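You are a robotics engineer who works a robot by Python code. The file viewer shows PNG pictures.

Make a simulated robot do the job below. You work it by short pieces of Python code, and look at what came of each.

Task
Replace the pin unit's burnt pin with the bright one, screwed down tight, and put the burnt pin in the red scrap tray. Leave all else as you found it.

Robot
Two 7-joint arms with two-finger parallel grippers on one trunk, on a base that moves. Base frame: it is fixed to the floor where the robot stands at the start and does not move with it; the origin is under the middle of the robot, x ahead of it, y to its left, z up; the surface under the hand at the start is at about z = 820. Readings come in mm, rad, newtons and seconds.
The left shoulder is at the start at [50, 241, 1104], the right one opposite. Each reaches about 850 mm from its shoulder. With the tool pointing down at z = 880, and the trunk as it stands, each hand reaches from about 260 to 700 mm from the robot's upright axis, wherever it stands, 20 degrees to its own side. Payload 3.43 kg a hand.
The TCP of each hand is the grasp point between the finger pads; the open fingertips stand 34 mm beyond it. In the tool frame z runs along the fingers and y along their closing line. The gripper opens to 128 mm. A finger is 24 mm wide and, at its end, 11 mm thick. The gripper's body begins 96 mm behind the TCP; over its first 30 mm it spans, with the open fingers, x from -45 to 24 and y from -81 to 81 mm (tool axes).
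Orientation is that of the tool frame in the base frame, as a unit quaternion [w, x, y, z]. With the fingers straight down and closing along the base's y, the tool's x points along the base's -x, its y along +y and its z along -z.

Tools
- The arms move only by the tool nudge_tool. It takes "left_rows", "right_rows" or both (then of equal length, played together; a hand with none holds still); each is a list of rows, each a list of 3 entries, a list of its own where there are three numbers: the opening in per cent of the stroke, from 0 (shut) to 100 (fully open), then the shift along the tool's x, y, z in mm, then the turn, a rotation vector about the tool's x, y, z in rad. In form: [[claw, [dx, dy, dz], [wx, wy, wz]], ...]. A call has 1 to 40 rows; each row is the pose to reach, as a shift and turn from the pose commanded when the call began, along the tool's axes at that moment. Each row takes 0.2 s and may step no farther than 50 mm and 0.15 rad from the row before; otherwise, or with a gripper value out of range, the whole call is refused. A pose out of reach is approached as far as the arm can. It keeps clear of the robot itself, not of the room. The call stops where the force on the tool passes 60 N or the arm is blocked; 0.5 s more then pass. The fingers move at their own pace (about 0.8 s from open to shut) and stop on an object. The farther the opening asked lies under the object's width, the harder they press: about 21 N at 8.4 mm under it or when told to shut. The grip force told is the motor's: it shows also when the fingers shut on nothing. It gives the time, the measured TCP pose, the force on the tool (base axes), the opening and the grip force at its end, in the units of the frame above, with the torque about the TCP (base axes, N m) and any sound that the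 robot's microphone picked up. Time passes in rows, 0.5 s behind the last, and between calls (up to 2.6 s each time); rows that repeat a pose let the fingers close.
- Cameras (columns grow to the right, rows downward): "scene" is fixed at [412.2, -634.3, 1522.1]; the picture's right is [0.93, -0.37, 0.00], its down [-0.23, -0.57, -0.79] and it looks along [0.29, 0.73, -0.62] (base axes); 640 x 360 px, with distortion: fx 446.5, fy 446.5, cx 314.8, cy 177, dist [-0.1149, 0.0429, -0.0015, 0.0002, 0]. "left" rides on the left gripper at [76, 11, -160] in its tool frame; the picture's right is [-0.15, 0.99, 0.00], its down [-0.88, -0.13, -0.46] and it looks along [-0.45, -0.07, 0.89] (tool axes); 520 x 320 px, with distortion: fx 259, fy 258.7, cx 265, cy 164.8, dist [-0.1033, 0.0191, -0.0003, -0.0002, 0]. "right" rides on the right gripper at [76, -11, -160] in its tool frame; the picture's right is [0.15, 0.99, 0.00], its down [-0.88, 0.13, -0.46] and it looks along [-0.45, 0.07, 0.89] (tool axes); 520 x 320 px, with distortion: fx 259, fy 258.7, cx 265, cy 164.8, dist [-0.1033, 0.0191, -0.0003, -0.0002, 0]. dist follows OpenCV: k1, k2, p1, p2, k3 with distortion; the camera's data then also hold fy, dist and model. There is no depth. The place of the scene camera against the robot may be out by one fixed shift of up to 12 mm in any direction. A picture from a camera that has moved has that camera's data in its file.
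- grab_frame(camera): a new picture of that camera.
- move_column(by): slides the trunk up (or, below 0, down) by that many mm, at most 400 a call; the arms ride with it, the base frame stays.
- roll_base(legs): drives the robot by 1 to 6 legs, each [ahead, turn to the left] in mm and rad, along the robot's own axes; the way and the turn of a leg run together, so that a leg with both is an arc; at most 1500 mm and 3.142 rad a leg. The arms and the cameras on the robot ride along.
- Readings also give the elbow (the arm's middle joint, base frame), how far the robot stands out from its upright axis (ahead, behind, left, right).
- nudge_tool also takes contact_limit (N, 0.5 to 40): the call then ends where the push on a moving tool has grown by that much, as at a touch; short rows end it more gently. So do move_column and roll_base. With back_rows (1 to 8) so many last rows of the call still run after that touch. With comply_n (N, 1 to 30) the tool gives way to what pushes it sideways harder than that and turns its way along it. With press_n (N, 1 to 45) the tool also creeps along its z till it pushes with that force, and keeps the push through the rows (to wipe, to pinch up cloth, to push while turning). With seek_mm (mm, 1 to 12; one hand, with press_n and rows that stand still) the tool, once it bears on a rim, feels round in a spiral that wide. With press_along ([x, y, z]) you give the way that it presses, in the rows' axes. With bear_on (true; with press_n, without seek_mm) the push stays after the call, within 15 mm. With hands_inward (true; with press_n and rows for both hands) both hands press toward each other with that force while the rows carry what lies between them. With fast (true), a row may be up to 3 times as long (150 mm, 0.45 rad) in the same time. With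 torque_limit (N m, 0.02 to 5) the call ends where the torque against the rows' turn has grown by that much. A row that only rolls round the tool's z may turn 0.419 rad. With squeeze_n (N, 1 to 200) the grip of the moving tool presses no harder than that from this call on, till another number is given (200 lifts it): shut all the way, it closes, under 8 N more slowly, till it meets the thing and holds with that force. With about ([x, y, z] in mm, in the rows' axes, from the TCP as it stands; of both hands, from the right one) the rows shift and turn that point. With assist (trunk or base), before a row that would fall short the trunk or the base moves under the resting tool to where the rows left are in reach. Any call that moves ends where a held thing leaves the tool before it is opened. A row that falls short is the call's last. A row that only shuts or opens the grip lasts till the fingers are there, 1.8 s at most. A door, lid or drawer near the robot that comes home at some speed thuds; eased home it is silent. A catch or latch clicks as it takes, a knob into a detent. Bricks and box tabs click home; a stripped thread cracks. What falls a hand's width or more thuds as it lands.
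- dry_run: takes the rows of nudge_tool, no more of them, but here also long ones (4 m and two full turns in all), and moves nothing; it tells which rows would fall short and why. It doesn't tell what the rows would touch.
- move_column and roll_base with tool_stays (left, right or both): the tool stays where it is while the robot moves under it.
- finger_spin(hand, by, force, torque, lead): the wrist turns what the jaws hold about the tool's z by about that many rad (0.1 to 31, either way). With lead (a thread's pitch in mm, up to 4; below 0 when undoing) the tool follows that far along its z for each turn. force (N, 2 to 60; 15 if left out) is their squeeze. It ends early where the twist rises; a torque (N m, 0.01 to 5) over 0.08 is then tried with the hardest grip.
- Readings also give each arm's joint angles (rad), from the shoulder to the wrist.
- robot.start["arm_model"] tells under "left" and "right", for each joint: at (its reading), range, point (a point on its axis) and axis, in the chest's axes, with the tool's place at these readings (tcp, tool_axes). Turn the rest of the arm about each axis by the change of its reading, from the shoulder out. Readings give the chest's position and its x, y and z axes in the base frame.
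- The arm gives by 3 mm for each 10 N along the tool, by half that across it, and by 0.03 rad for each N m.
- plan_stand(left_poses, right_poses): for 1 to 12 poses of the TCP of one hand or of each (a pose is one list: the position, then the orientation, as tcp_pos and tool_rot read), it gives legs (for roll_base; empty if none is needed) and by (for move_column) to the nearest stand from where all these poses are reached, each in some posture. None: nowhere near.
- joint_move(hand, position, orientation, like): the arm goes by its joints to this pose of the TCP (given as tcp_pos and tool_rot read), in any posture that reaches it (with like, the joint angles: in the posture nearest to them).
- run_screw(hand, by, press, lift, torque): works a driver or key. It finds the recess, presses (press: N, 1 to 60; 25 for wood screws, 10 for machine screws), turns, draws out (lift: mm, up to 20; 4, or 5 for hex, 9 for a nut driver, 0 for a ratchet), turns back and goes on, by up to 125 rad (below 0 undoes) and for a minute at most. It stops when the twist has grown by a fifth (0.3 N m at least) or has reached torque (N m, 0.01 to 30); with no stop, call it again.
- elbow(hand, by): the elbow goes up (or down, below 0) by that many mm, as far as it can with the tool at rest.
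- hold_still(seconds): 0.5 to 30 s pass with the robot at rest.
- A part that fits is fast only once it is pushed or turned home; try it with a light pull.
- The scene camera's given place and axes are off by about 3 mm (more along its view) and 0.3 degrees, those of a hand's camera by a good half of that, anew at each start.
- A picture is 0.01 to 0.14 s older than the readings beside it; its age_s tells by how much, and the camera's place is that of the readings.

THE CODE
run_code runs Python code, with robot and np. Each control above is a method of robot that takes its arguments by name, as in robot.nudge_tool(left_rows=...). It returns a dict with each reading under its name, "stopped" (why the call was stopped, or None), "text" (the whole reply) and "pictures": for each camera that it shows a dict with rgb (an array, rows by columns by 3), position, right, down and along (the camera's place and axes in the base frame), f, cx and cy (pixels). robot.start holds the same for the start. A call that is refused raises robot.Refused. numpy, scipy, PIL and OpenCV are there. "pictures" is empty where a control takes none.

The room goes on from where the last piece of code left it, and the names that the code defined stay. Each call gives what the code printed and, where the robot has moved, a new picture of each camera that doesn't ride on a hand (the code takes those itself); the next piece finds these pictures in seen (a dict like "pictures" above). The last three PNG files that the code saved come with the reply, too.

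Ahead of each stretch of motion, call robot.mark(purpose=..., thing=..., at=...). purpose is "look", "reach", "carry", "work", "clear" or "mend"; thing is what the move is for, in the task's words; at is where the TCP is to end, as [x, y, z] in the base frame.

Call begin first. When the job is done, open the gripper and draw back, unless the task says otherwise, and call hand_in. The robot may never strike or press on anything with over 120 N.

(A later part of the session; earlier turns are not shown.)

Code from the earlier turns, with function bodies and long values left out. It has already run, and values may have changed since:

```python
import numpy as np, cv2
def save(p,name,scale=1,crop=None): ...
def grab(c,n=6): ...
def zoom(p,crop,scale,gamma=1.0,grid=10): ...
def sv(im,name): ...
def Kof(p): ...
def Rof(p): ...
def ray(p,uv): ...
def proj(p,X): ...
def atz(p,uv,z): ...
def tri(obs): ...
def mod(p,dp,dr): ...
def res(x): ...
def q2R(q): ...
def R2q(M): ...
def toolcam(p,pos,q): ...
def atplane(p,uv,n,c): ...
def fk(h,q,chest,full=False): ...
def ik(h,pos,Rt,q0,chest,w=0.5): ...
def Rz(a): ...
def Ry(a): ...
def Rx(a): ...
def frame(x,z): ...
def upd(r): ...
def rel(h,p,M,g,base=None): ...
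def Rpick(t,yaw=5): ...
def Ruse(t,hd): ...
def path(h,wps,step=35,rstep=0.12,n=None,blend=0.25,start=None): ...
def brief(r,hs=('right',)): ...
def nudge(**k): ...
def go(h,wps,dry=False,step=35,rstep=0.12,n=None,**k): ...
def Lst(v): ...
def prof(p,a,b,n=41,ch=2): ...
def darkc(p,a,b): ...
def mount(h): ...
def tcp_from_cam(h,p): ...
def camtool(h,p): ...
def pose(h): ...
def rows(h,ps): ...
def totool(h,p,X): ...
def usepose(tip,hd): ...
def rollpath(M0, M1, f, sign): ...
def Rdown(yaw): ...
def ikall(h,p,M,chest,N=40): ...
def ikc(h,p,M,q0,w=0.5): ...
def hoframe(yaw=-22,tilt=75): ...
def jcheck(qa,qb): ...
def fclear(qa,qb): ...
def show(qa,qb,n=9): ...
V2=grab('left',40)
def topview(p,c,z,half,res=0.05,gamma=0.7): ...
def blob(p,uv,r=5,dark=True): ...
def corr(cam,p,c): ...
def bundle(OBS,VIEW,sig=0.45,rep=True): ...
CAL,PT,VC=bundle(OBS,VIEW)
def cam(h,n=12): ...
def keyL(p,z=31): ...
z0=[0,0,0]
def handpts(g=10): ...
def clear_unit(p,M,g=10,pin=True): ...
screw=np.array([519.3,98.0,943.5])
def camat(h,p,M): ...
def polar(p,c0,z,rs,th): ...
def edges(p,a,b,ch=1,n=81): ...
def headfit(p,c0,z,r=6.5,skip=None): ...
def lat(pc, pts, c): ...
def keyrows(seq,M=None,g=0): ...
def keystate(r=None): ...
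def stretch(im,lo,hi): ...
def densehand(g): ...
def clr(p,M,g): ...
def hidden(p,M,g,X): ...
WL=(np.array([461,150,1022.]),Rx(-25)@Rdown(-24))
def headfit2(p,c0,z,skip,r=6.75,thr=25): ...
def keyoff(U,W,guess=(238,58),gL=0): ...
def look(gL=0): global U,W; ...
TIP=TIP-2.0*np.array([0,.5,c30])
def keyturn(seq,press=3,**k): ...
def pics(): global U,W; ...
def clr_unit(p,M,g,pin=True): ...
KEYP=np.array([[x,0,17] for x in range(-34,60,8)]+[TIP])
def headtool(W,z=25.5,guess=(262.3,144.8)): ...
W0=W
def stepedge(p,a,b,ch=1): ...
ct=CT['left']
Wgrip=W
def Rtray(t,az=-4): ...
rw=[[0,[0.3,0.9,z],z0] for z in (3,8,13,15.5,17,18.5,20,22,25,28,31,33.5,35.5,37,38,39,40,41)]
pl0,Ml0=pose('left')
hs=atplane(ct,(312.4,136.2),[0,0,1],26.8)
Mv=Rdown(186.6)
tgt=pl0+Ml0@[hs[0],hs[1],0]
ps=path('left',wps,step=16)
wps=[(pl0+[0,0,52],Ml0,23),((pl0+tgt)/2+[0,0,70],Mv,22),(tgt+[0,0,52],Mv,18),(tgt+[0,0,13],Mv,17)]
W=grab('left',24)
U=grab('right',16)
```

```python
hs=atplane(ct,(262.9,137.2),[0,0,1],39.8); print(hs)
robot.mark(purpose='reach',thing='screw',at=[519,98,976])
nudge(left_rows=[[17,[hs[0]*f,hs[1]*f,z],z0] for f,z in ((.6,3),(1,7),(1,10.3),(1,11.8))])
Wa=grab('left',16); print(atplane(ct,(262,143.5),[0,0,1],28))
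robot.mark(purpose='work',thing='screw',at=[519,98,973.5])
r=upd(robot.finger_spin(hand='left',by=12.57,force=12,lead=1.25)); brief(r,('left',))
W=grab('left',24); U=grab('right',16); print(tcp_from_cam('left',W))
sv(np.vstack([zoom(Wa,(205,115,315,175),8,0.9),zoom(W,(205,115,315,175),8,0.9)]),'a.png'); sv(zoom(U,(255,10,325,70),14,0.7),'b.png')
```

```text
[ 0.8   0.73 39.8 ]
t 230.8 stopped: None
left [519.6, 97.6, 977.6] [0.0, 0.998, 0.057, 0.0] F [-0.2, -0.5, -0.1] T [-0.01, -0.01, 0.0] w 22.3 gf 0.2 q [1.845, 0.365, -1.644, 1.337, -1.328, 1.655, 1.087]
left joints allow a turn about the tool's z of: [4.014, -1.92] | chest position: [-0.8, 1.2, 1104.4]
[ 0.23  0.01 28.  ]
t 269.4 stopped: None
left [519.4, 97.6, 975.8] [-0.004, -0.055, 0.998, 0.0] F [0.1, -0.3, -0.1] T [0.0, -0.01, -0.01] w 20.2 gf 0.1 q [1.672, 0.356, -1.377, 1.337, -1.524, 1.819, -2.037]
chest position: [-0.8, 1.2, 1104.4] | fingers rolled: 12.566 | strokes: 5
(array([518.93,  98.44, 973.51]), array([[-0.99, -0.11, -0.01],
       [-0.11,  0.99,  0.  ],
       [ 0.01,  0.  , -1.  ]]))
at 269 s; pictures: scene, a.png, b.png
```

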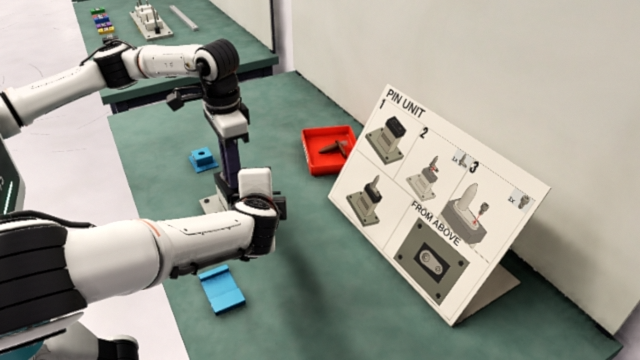

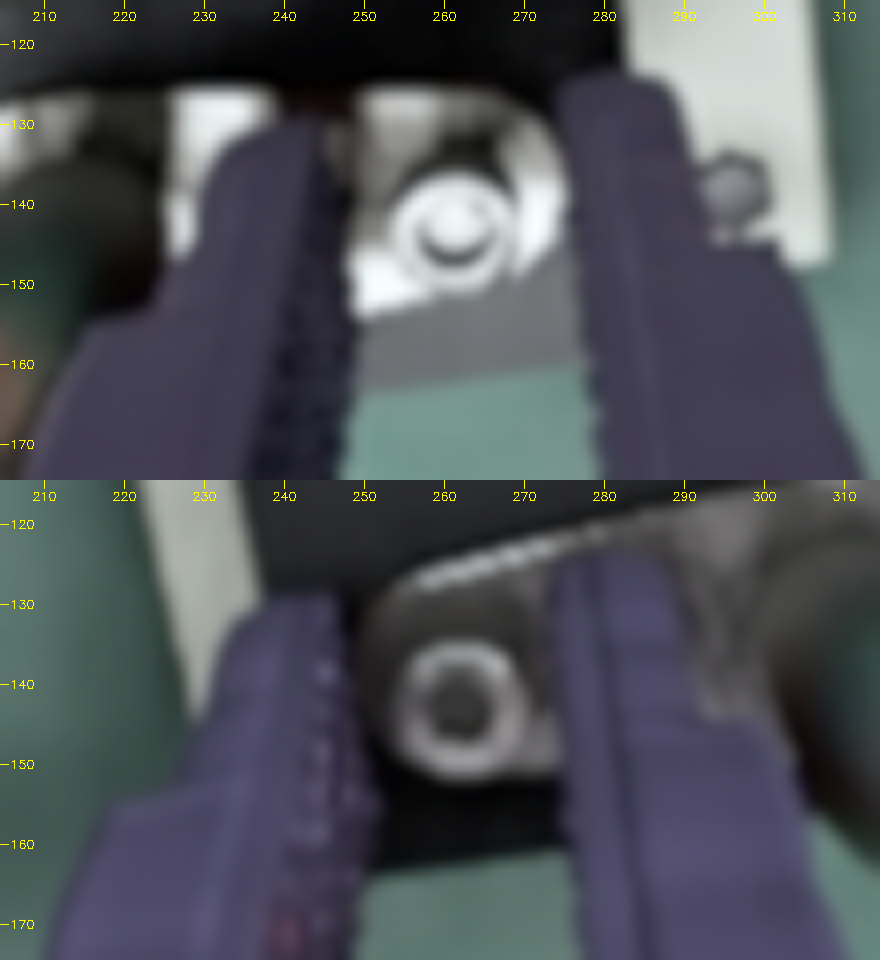

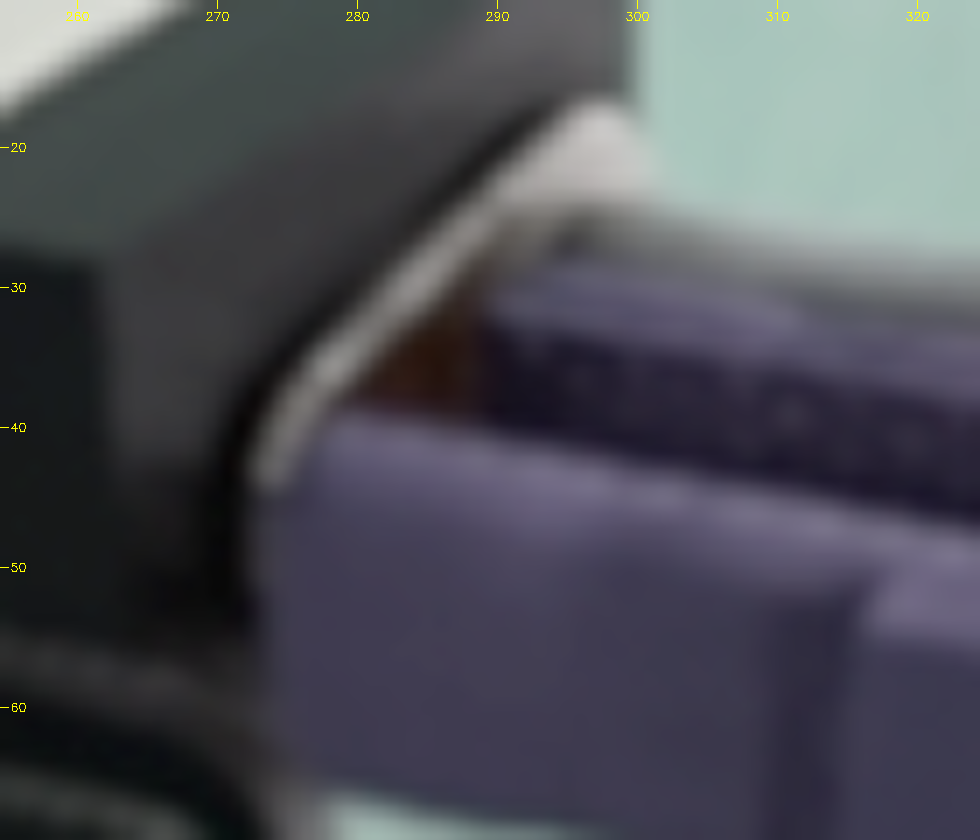

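```python
robot.mark(purpose='work',thing='screw',at=[519,98,971.5])
r=upd(robot.finger_spin(hand='left',by=18.5,force=15,lead=1.25,torque=0.15)); brief(r,('left',))
W=grab('left',24); U=grab('right',16); print(tcp_from_cam('left',W))
sv(zoom(W,(205,105,315,185),9,0.8),'a.png'); sv(zoom(U,(255,10,325,70),14,0.7),'b.png')
```

```text
t 335.6 stopped: None
left [519.5, 98.3, 973.9] [-0.002, -0.226, 0.974, -0.001] F [0.2, 0.4, -0.1] T [-0.02, 0.01, 0.02] w 19.3 gf 0.0 q [1.646, 0.358, -1.344, 1.347, -1.555, 1.831, -1.684]
chest position: [-0.8, 1.2, 1104.4] | fingers rolled: 18.5 | strokes: 7
(array([518.24,  98.2 , 972.54]), array([[-0.9 , -0.44, -0.  ],
       [-0.44,  0.9 , -0.  ],
       [ 0.  , -0.  , -1.  ]]))
at 336 s; pictures: scene, a.png, b.png
```

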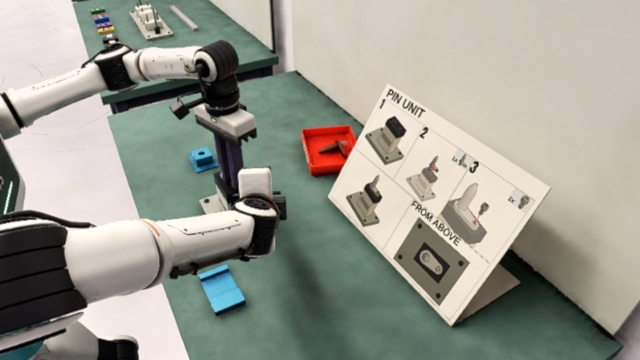

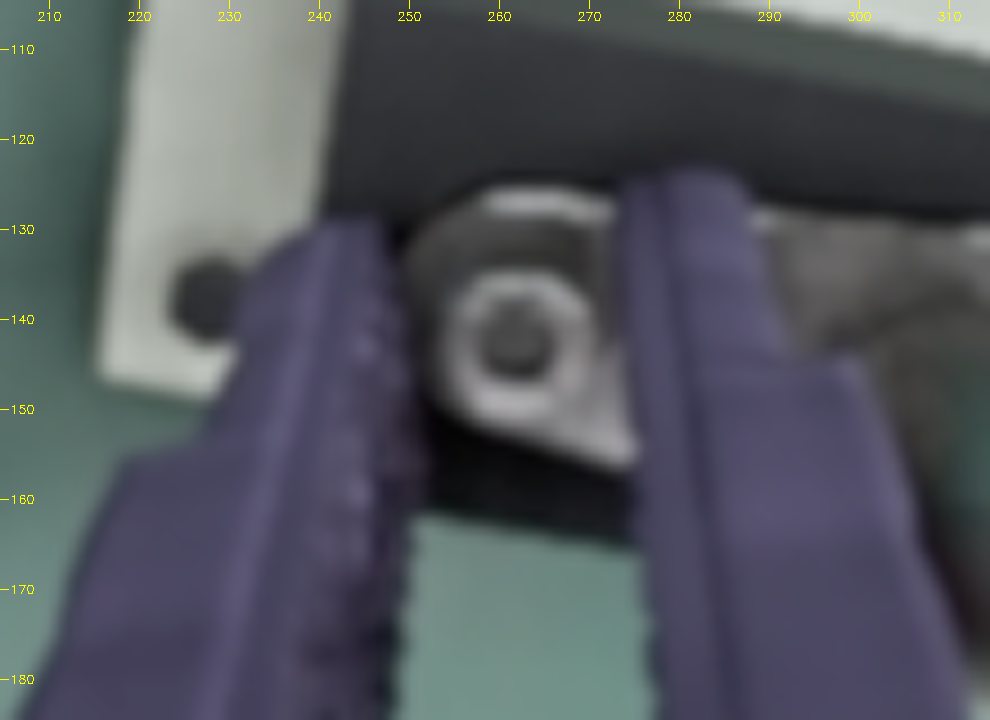

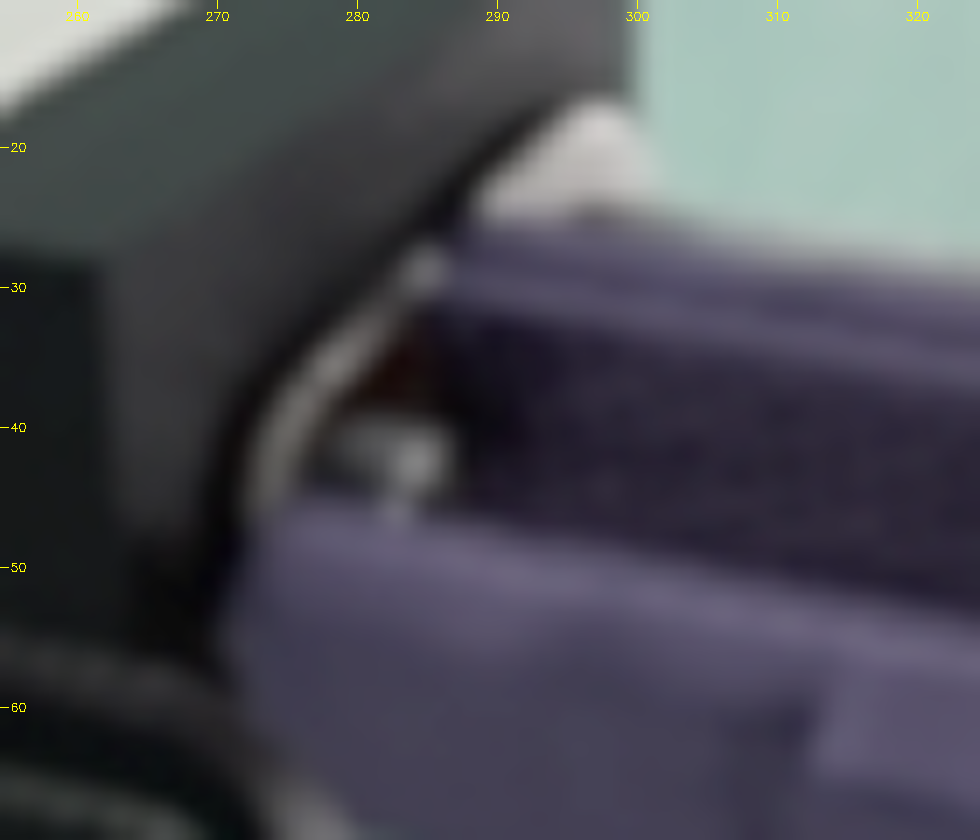

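```python
Wn=grab('left',80)
def hexang(P_,g,z=943.5):
    c=corr('left',P_,CAL['left']); f=headfit2(c,atz(c,g,z),z,lambda t:False,r=6.7,thr=15); 
    th=np.radians(np.arange(0,360,5)); out=[]
    for zz,rs in ((z-0.6,np.arange(2.6,3.8,.1)),):
        I=polar(c,f[0],zz,rs,th).mean(1)
        a=[(I*np.exp(1j*k*th)).mean()*2 for k in (4,5,6,7,8)]
        out.append((np.round(np.abs(a),2).tolist(),'flats at',round(np.degrees(np.angle(a[2]))/6%60,1)))
    return out,topview(c,f[0],z,8,0.04,0.7)
o1,t1=hexang(W0,(262.3,144.9)); o2,t2=hexang(Wn,(262,142.8)); o3,t3=hexang(V2,(490.3,114)); print(o1,o2,o3,sep='\n')
sv(np.hstack([t1,t2,t3]),'a.png')
```

```text
[([2.68, 4.27, 1.53, 0.9, 0.33], 'flats at', np.float64(44.5))]
[([3.62, 2.82, 1.07, 0.79, 0.2], 'flats at', np.float64(58.4))]
[([15.4, 9.19, 7.0, 4.48, 1.5], 'flats at', np.float64(56.3))]
at 336 s; pictures: a.png
```

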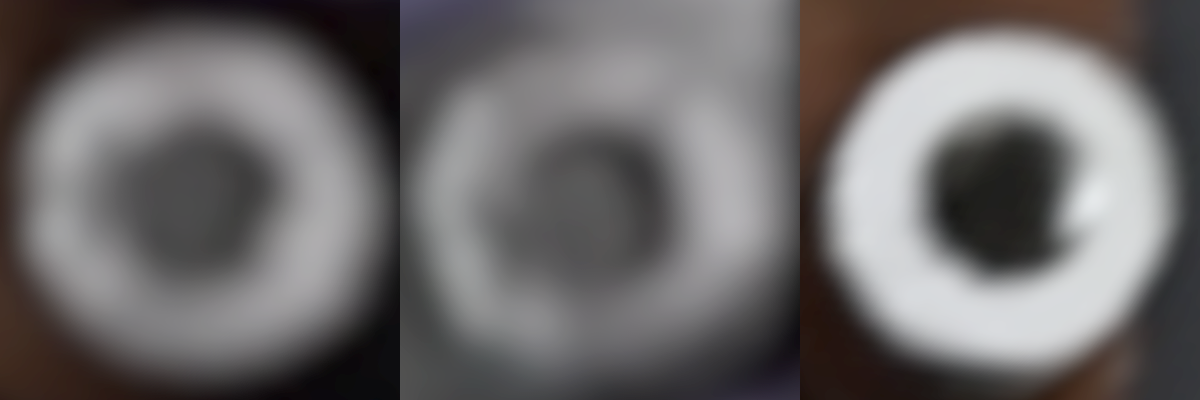

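```python
pr0,Mr0=pose('right'); pl0,Ml0=pose('left')
psL=path('left',[(pl0+[-1,-1,28],Rdown(20),16),(np.array([487,104,1030]),Rx(-9)@Rdown(-5),22),(WL[0],WL[1],34)],n=11)
p1,M1=usepose(screw+[0.5,0.5,5],66)
psR=[(pr0,Mr0,0)]*4+path('right',[(p1+[-3,-14,10],M1,0),(p1,M1,0)],n=9)
psL+=[psL[-1]]*(len(psR)-len(psL))
print([(clr_unit(a,A,g),round(np.linalg.norm((a+densehand(g)@A.T)[:,None]-(b+np.vstack([densehand(4),KEYP])@B.T)[None],axis=2).min())) for (a,A,g),(b,B,_) in zip(psL,psR)])
rl,rr=rows('left',psL),rows('right',psR)
print(robot.dry_run(left_rows=rl,right_rows=rr)['text'])
b=(pr0,Mr0)
print(robot.dry_run(right_rows=[rel('right',*usepose(screw+[0,0,-5],h),0,b) for h in range(66,-12,-6)])['text'])
```

```text
[(6, 68), (8, 72), (10, 73), (12, 72), (15, 71), (18, 60), (19, 51), (19, 52), (23, 60), (27, 66), (29, 66), (29, 66), (29, 67)]
every row is in reach
every row is in reach
at 336 s; pictures: scene
```

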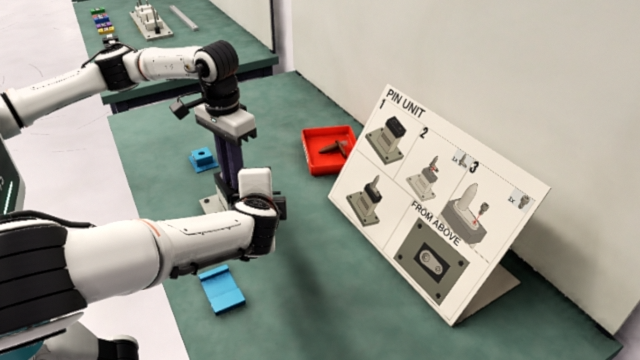

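```python
robot.mark(purpose='carry',thing='hex key',at=Lst(p1))
nudge(left_rows=rl,right_rows=rr); keystate()
U=grab('right',40); W=grab('left',40); Wc=corr('left',W,CAL['left']); print(proj(Wc,screw))
sv(zoom(U,(210,35,288,90),13,0.7),'a.png'); sv(zoom(W,(252,148,302,198),16,0.7),'b.png')
```

```text
t 338.5 stopped: None
left [462.2, 150.6, 1022.5] [0.046, 0.204, 0.954, -0.214] F [0.1, -0.9, -0.1] T [0.02, 0.03, 0.01] w 43.3 gf 0.1 q [1.595, 0.82, -1.185, 1.703, -1.229, 1.613, -2.601]
right [569.0, 62.8, 989.6] [0.103, 0.183, 0.846, 0.49] F [0.4, 0.0, 0.2] T [0.01, 0.0, -0.03] w 5.4 gf 21.5 q [2.154, 0.286, -2.407, 1.614, -2.375, -0.229, -0.257]
left joints allow a turn about the tool's z of: [0.349, -6.109] | right joints allow a turn about the tool's z of: [3.491, -3.142] | chest position: [-0.8, 1.2, 1104.9]
tip [520.    99.09 948.23] heading 66.0 axis [-0.  0. -1.] F [0.4 0.  0.2] T about tip [ 0.    0.01 -0.02]
[280.45 169.75]
at 339 s; pictures: scene, a.png, b.png
```

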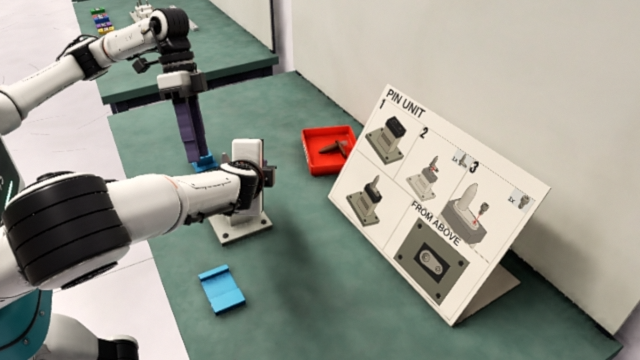

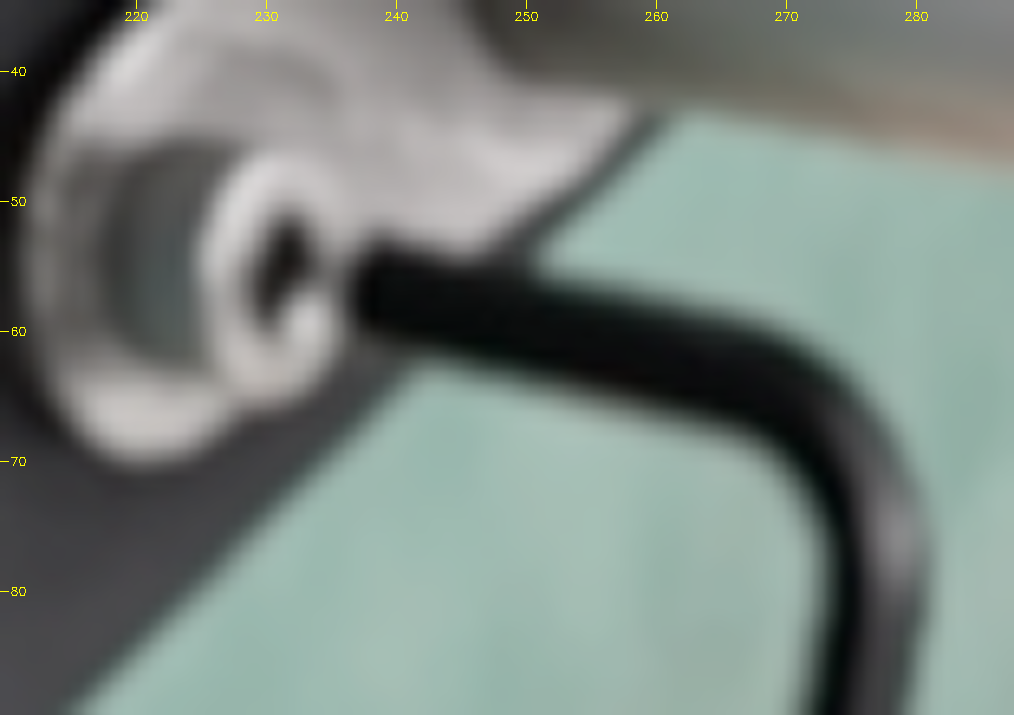

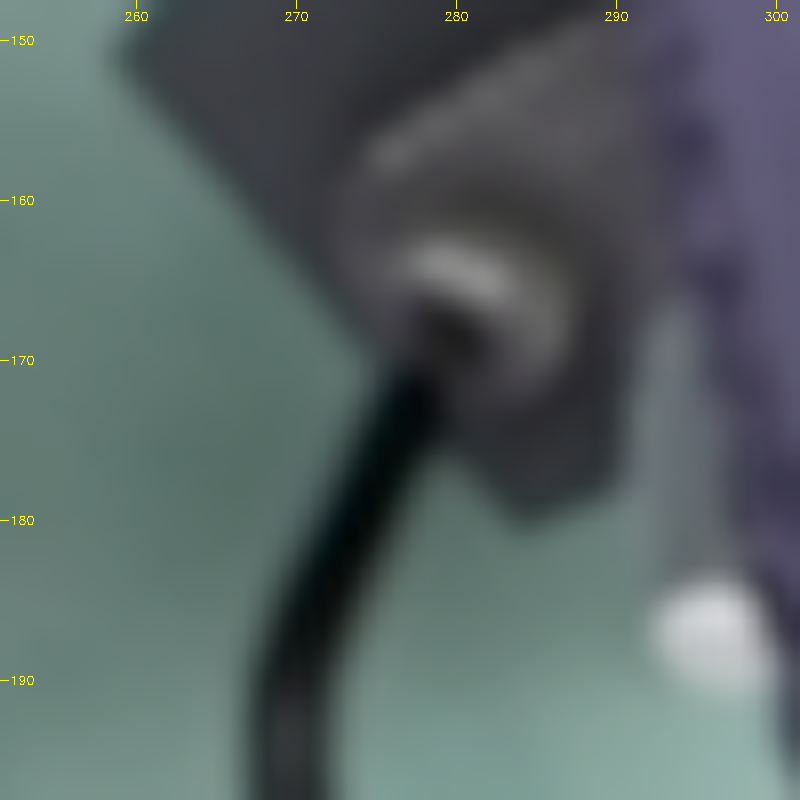

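```python
hL=atz(Wc,(280.35,168.0),943.5)
def keyoff2(U,W,head,hs=(14,16,18,20,22)):
    Uc=corr('right',U,CAL['right']); Wc=corr('left',W,CAL['left'])
    aR=[edges(U,(u+1,v-7.5),(u-1,v+7.5)) for u,v in [(254,60.7),(257,61.3),(260,61.9)]]
    c0=atz(Uc,head,943.5); oR,nR=lat(Uc,[a[0] for a in aR],c0); out=[]
    for h in hs:
        uv=proj(Wc,hL+[0,0,h]); out.append(edges(W,(uv[0]-6,uv[1]-2.2),(uv[0]+6,uv[1]+2.2))[0])
    oL,nL=lat(Wc,out,hL)
    off=np.linalg.solve(np.array([nR[:2],nL[:2]]),[oR[:,0].mean(),oL[:,0].mean()])
    print('latR',oR[:,0],'latL',oL[:,0],'key minus screw',off)
    t=np.hstack([topview(Uc,c0,943.5,12,0.05),topview(Wc,hL,943.5,12,0.05)])
    for x in (240,720): cv2.circle(t,(x,240),130,(0,255,0),1); cv2.circle(t,(x,240),3,(0,255,0),1)
    sv(t,'c.png'); return off
off=keyoff2(U,W,(230.8,55.6))
```

```text
latR [-0.28 -0.32 -0.39] latL [-0.74 -0.5  -0.37 -0.25 -0.23] key minus screw [-0.01 -0.68]
at 339 s; pictures: c.png
```

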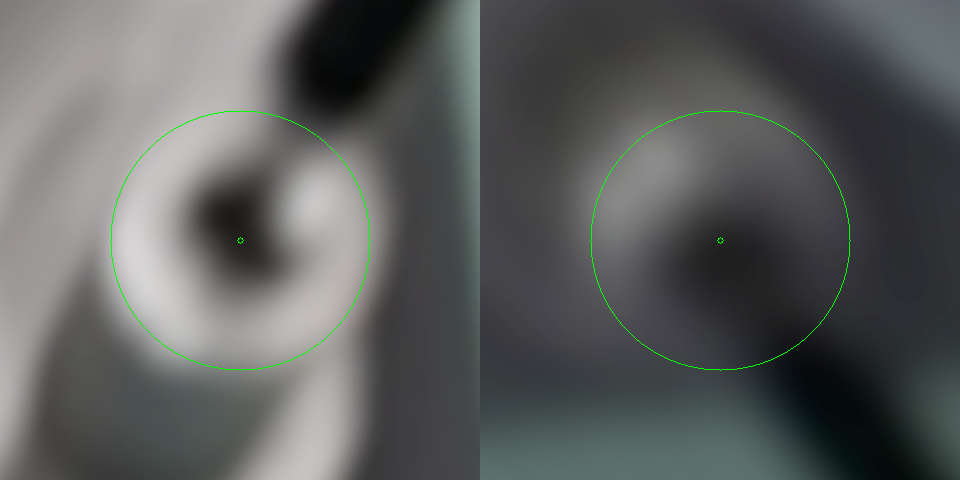

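```python
d=np.array([0.1,0.55,0])
robot.mark(purpose='work',thing='screw',at=Lst(pose('right')[0]+[0,0,-11]))
seq=[(d+[0,0,-z],0) for z in (1.5,3,4.3,5.2,6,6.8,7.6,8.4,9.2,10,10.8,11.6,12.4,13.2)]
nudge(right_rows=keyrows(seq),contact_limit=3); keystate()
U=grab('right',24); W=grab('left',24)
sv(zoom(U,(210,35,288,90),13,0.7),'a.png'); sv(zoom(W,(252,148,302,198),16,0.7),'b.png')
```

```text
t 340.8 stopped: stopped in row 9 (right hand): the force on the tool changed by as much as was asked; the commanded pose now lies on the row's line, as far along as the tool got
right [568.3, 64.1, 983.4] [0.103, 0.183, 0.846, 0.49] F [0.0, -0.1, 0.6] T [0.05, 0.03, 0.0] w 5.4 gf 20.7 q [2.133, 0.29, -2.396, 1.613, -2.375, -0.216, -0.272]
right joints allow a turn about the tool's z of: [3.491, -3.142] | chest position: [-0.8, 1.2, 1104.9] | stopped in row 9 (right hand): the force on the tool changed by as much as was asked; the commanded pose now lies on the row's line, as far along as the tool got
tip [520.44  99.92 940.97] heading 66.0 axis [-0.  0. -1.] F [ 0.  -0.1  0.6] T about tip [ 0.03  0.   -0.  ]
at 341 s; pictures: scene, a.png, b.png
```

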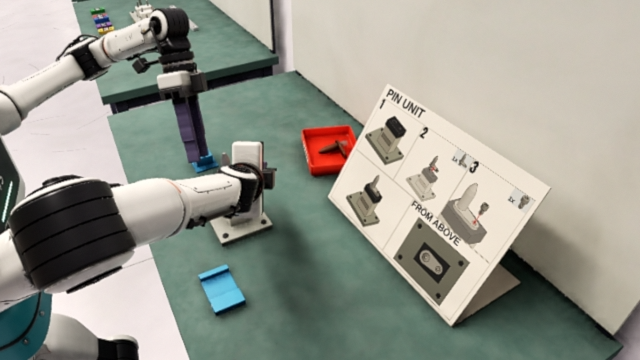

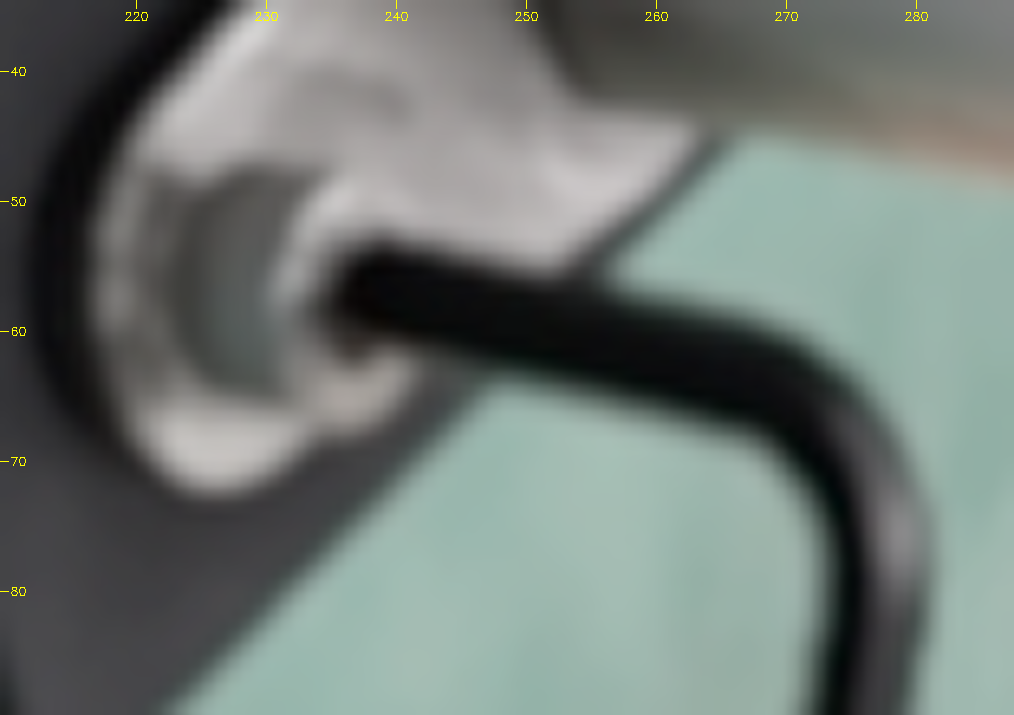

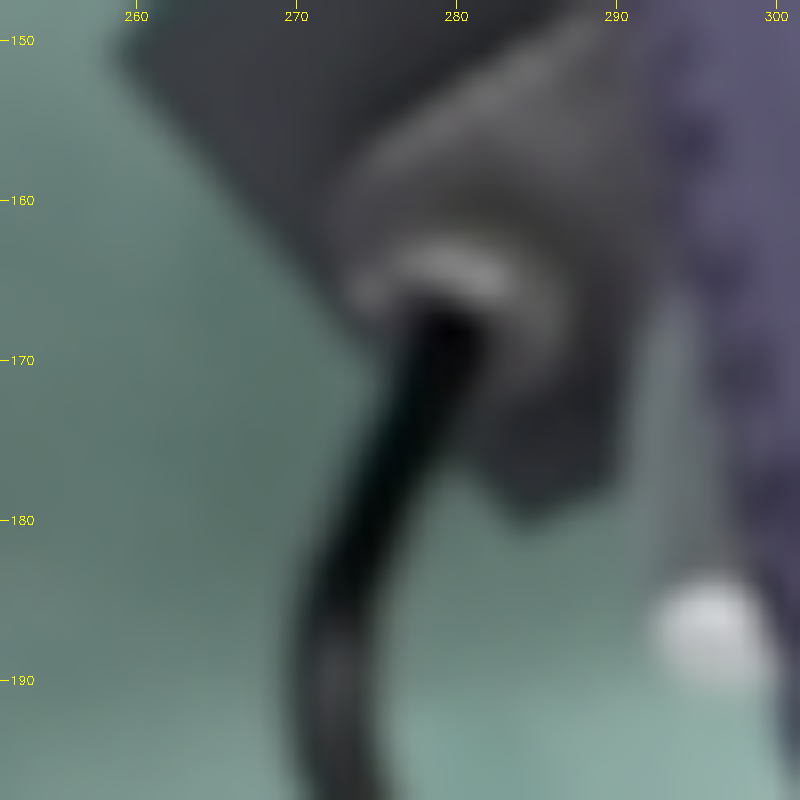

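```python
off=keyoff2(U,W,(236.3,58.1),hs=(12,14,16,18))
def sweep(d,angles,press=3.5,tl=0.15):
    M=pose('right')[1]
    r=nudge(right_rows=keyrows([(np.array(d,float),t) for t in angles],M),about=Lst(TIP),press_n=press,press_along=[float(a) for a in M.T@[0,0,-1]],torque_limit=tl); keystate()
    global U,W
    U=grab('right',20); W=grab('left',20)
    sv(zoom(U,(210,35,288,90),13,0.7),'a.png'); sv(zoom(W,(252,148,302,198),16,0.7),'b.png')
hd=np.radians(66); xr=np.array([-np.sin(hd),np.cos(hd),0])
robot.mark(purpose='work',thing='screw',at=Lst(usepose(screw-[0,0,5],50)[0]))
sweep(-0.9*xr,[0,-0.5,-2,-3.5,-5,-6.5,-8,-9.5,-11,-12.5,-14,-15.5,-16])
```

```text
latR [0.9  0.52 0.58] latL [-0.16  0.02  0.25  0.36] key minus screw [-0.37  0.68]
t 343.8 stopped: None
right [558.0, 51.8, 981.6] [0.17, 0.298, 0.812, 0.472] F [0.9, 0.2, 3.5] T [0.16, 0.12, -0.07] w 5.4 gf 21.3 q [1.981, 0.459, -2.091, 1.85, -2.429, 0.344, -0.258]
right joints allow a turn about the tool's z of: [4.887, -3.316] | chest position: [-0.9, 1.1, 1104.9]
tip [520.94 100.89 941.59] heading 50.0 axis [ 0.    0.01 -1.  ] F [0.9 0.2 3.5] T about tip [-0.02  0.03 -0.02]
at 344 s; pictures: scene, c.png, a.png, b.png
```

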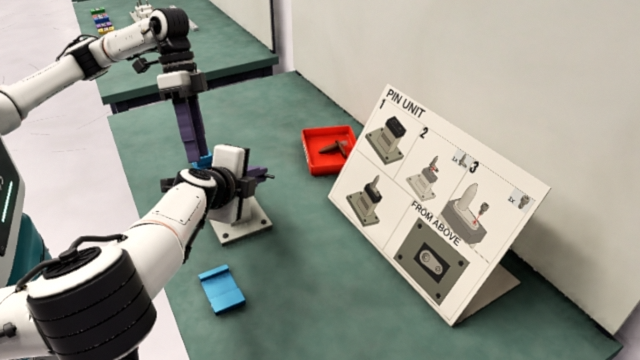

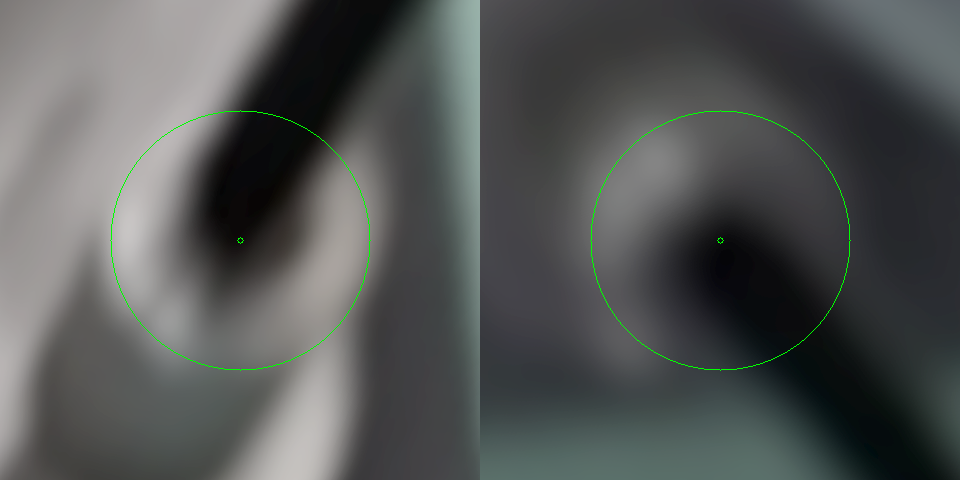

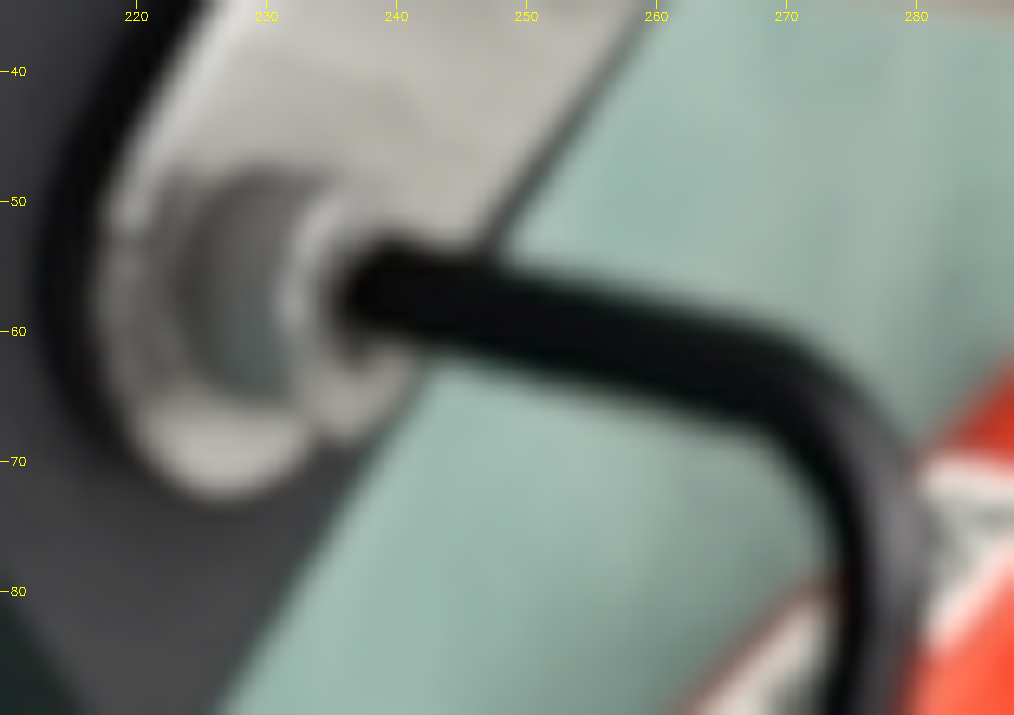

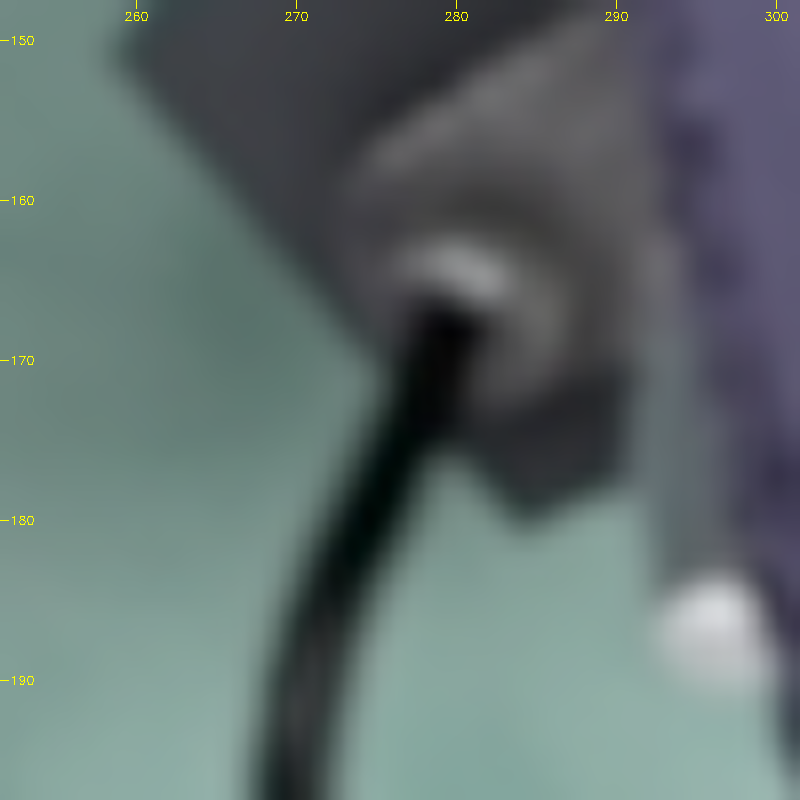

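```python
off=keyoff2(U,W,(236.7,58.5),hs=(12,14,16,18))
hd=np.radians(50); xr=np.array([-np.sin(hd),np.cos(hd),0]); hv=np.array([np.cos(hd),np.sin(hd),0])
robot.mark(purpose='work',thing='screw',at=Lst(usepose(screw-[0,0,5],38)[0]))
sweep(-1.5*xr+0.3*hv,[0,0,-1,-2.5,-4,-5.5,-7,-8.5,-10,-11.5,-12],press=3)
```

```text
latR [0.99 0.9  0.83] latL [-0.46 -0.28  0.04  0.19] key minus screw [-0.65  0.63]
t 346.3 stopped: None
right [548.8, 43.9, 981.3] [0.22, 0.381, 0.776, 0.452] F [-0.5, 1.0, 3.1] T [0.17, 0.09, 0.01] w 5.4 gf 21.1 q [1.911, 0.454, -1.97, 1.967, -2.536, 0.707, -0.075]
right joints allow a turn about the tool's z of: [4.538, -3.665] | chest position: [-1.1, 1.1, 1104.9]
tip [522.98  98.18 939.26] heading 37.9 axis [ 0.    0.01 -1.  ] F [-0.5  1.   3.1] T about tip [-0.04 -0.01  0.01]
at 346 s; pictures: scene, c.png, a.png, b.png
```

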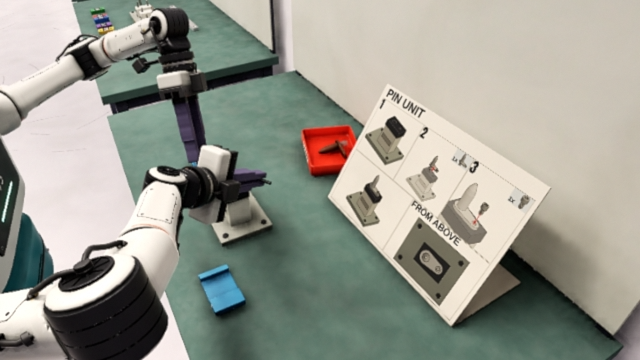

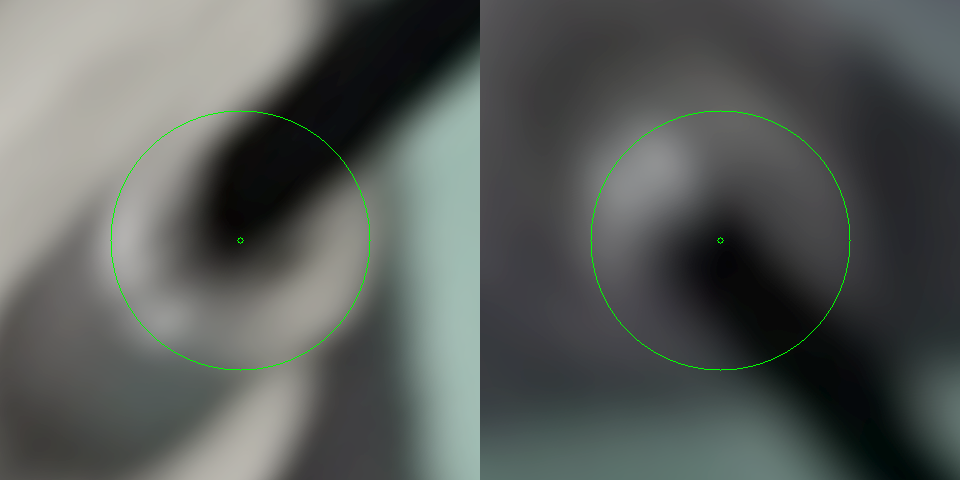

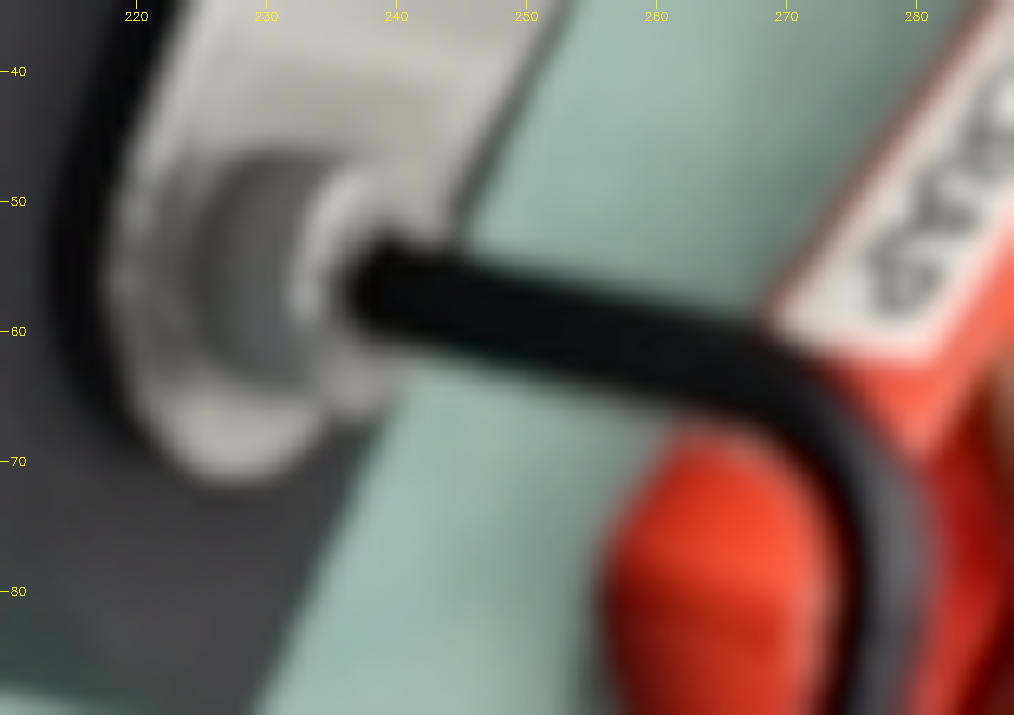

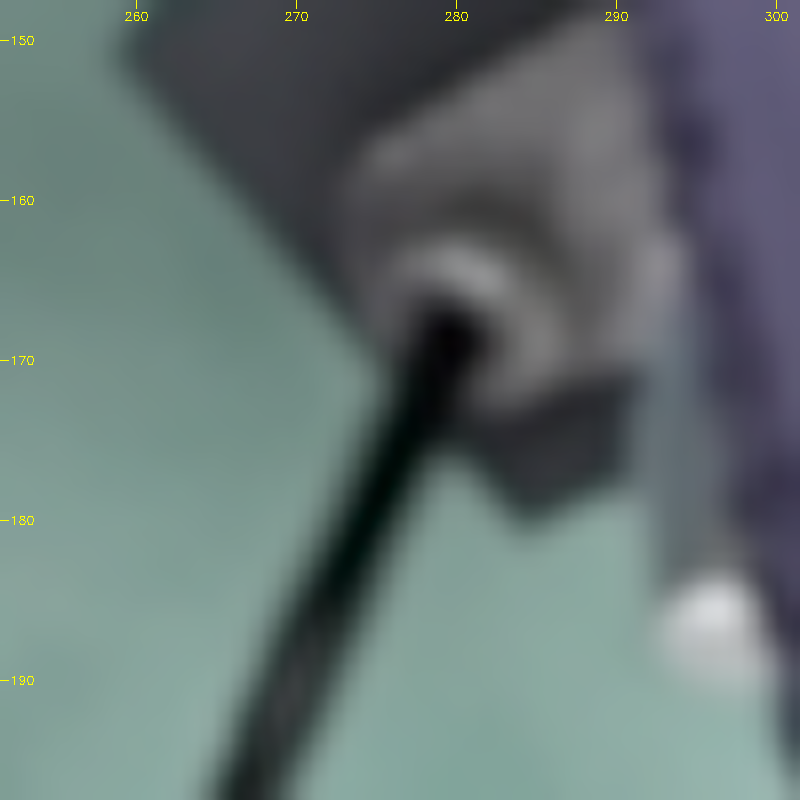

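```python
off=keyoff2(U,W,(237.7,57.3),hs=(12,14,16,18))
robot.mark(purpose='work',thing='screw',at=Lst(usepose(screw-[0,0,5],20)[0]))
sweep([0,0,0],[-1,-2.5,-4,-5.5,-7,-8.5,-10,-11.5,-13,-14.5,-16,-17.5,-18],press=3.5)
```

```text
latR [0.1  0.08 0.07] latL [-0.6  -0.4  -0.08  0.03] key minus screw [-0.28 -0.07]
t 350.4 stopped: None
right [530.3, 37.4, 977.9] [0.289, 0.494, 0.708, 0.414] F [-0.2, -1.5, 3.4] T [0.04, 0.0, 0.07] w 5.4 gf 21.4 q [1.874, 0.309, -1.902, 2.033, -2.545, 1.176, 0.175]
right joints allow a turn about the tool's z of: [3.491, -4.189] | chest position: [-0.9, 1.1, 1104.9]
tip [523.13  97.29 936.28] heading 20.1 axis [ 0.01  0.   -1.  ] F [-0.2 -1.5  3.4] T about tip [-0.1  -0.03  0.05]
at 350 s; pictures: scene, c.png, a.png, b.png
```

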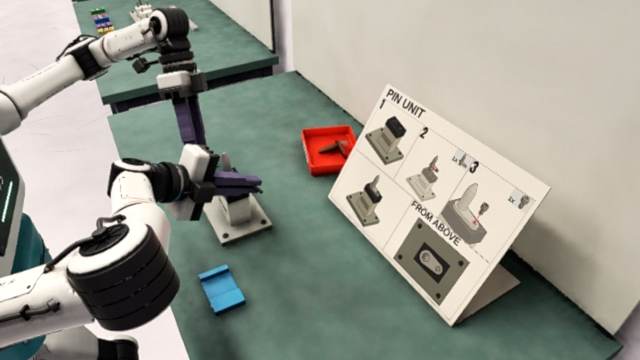

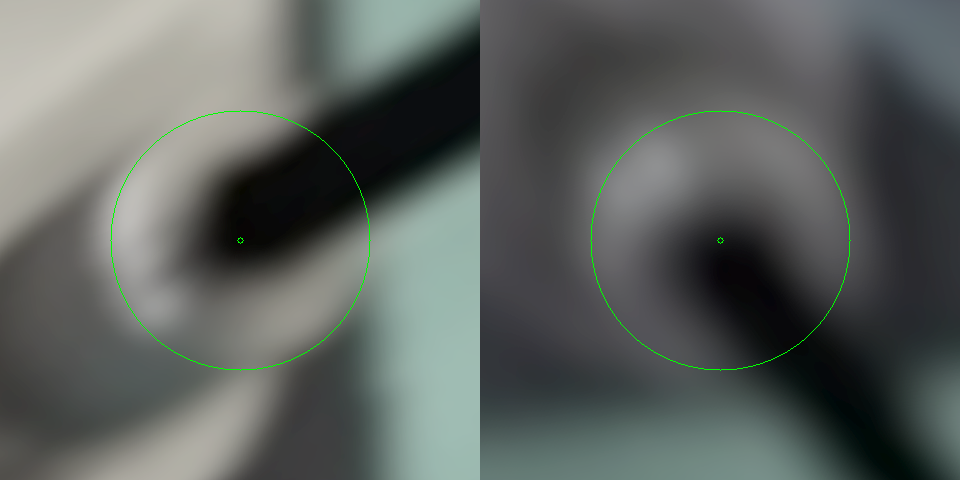

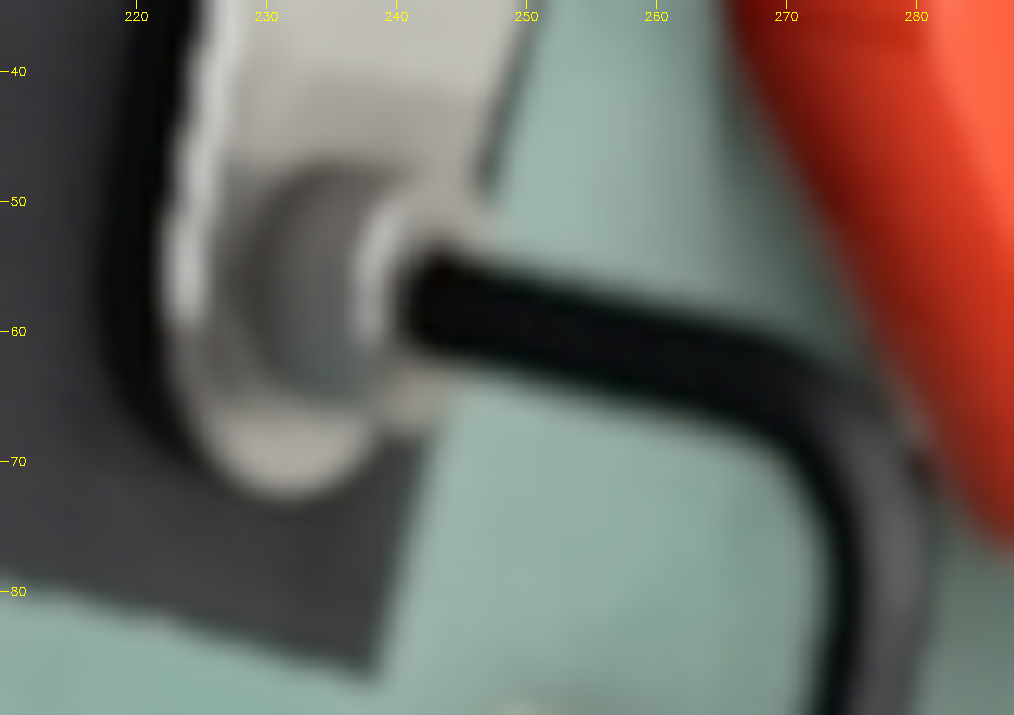

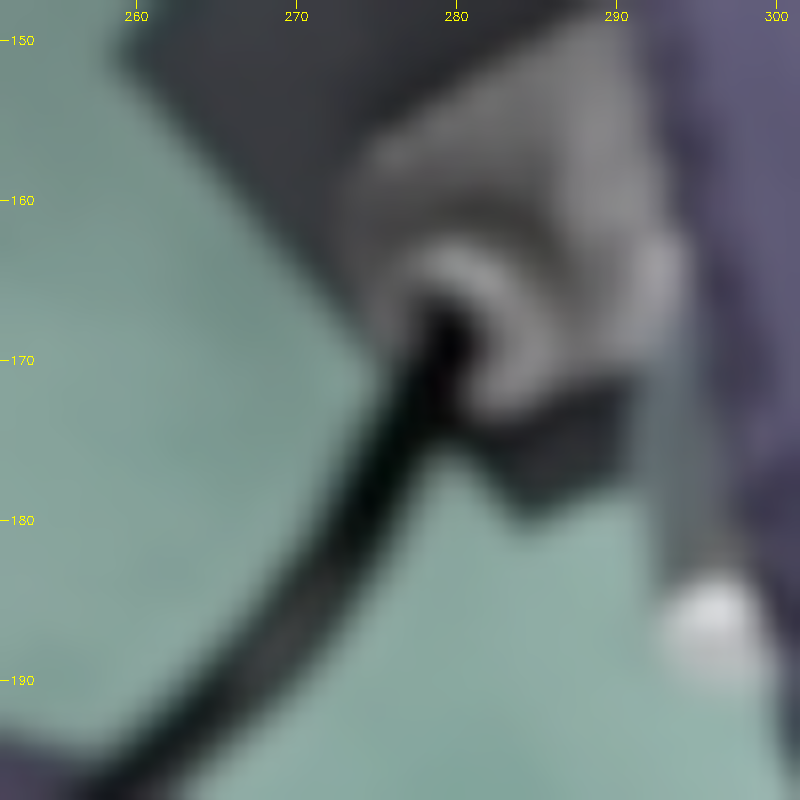

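```python
def torq(r):
    p,M=pose('right'); F=np.array(r.get('right_mean force',r['right_wrist_force'])); T=np.array(r['right_wrist_torque'])
    hd=np.arctan2(M[1,0],M[0,0])-np.pi/2
    print('mean F',F,'tangential',round(F@[np.cos(hd),np.sin(hd),0],2),'radial',round(F@[-np.sin(hd),np.cos(hd),0],2),'screw torque',round((T-np.cross(M@TIP/1000,F))[2],3))
def pics():
    global U,W
    U=grab('right',10); W=grab('left',10)
    sv(zoom(U,(210,35,295,140),8,0.7),'a.png'); sv(zoom(W,(235,145,305,225),10,0.7),'b.png')
robot.mark(purpose='work',thing='screw',at=Lst(usepose(screw-[0,0,5],8)[0]))
r=keyturn([(-t,0) for t in (1,2.5,4,5.5,7,8.5,10,11.3,12,12,12)],torque_limit=0.25); torq(r); pics()
```

```text
t 353.0 stopped: None
right [517.5, 37.5, 977.6] [0.331, 0.565, 0.655, 0.378] F [0.9, -2.9, 2.3] T [-0.08, -0.1, 0.01] w 5.4 gf 21.4 q [1.868, 0.168, -1.864, 1.993, -2.456, 1.442, 0.304]
right joints allow a turn about the tool's z of: [3.142, -2.793] | chest position: [-0.9, 0.9, 1104.9]
tip [522.11  97.79 936.24] heading 8.3 axis [ 0. -0. -1.] F [ 0.9 -2.9  2.3] T about tip [-0.1  -0.05  0.08]
mean F [ 1.23 -1.93  2.62] tangential 0.94 radial -2.09 screw torque 0.094
at 353 s; pictures: scene, a.png, b.png
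```

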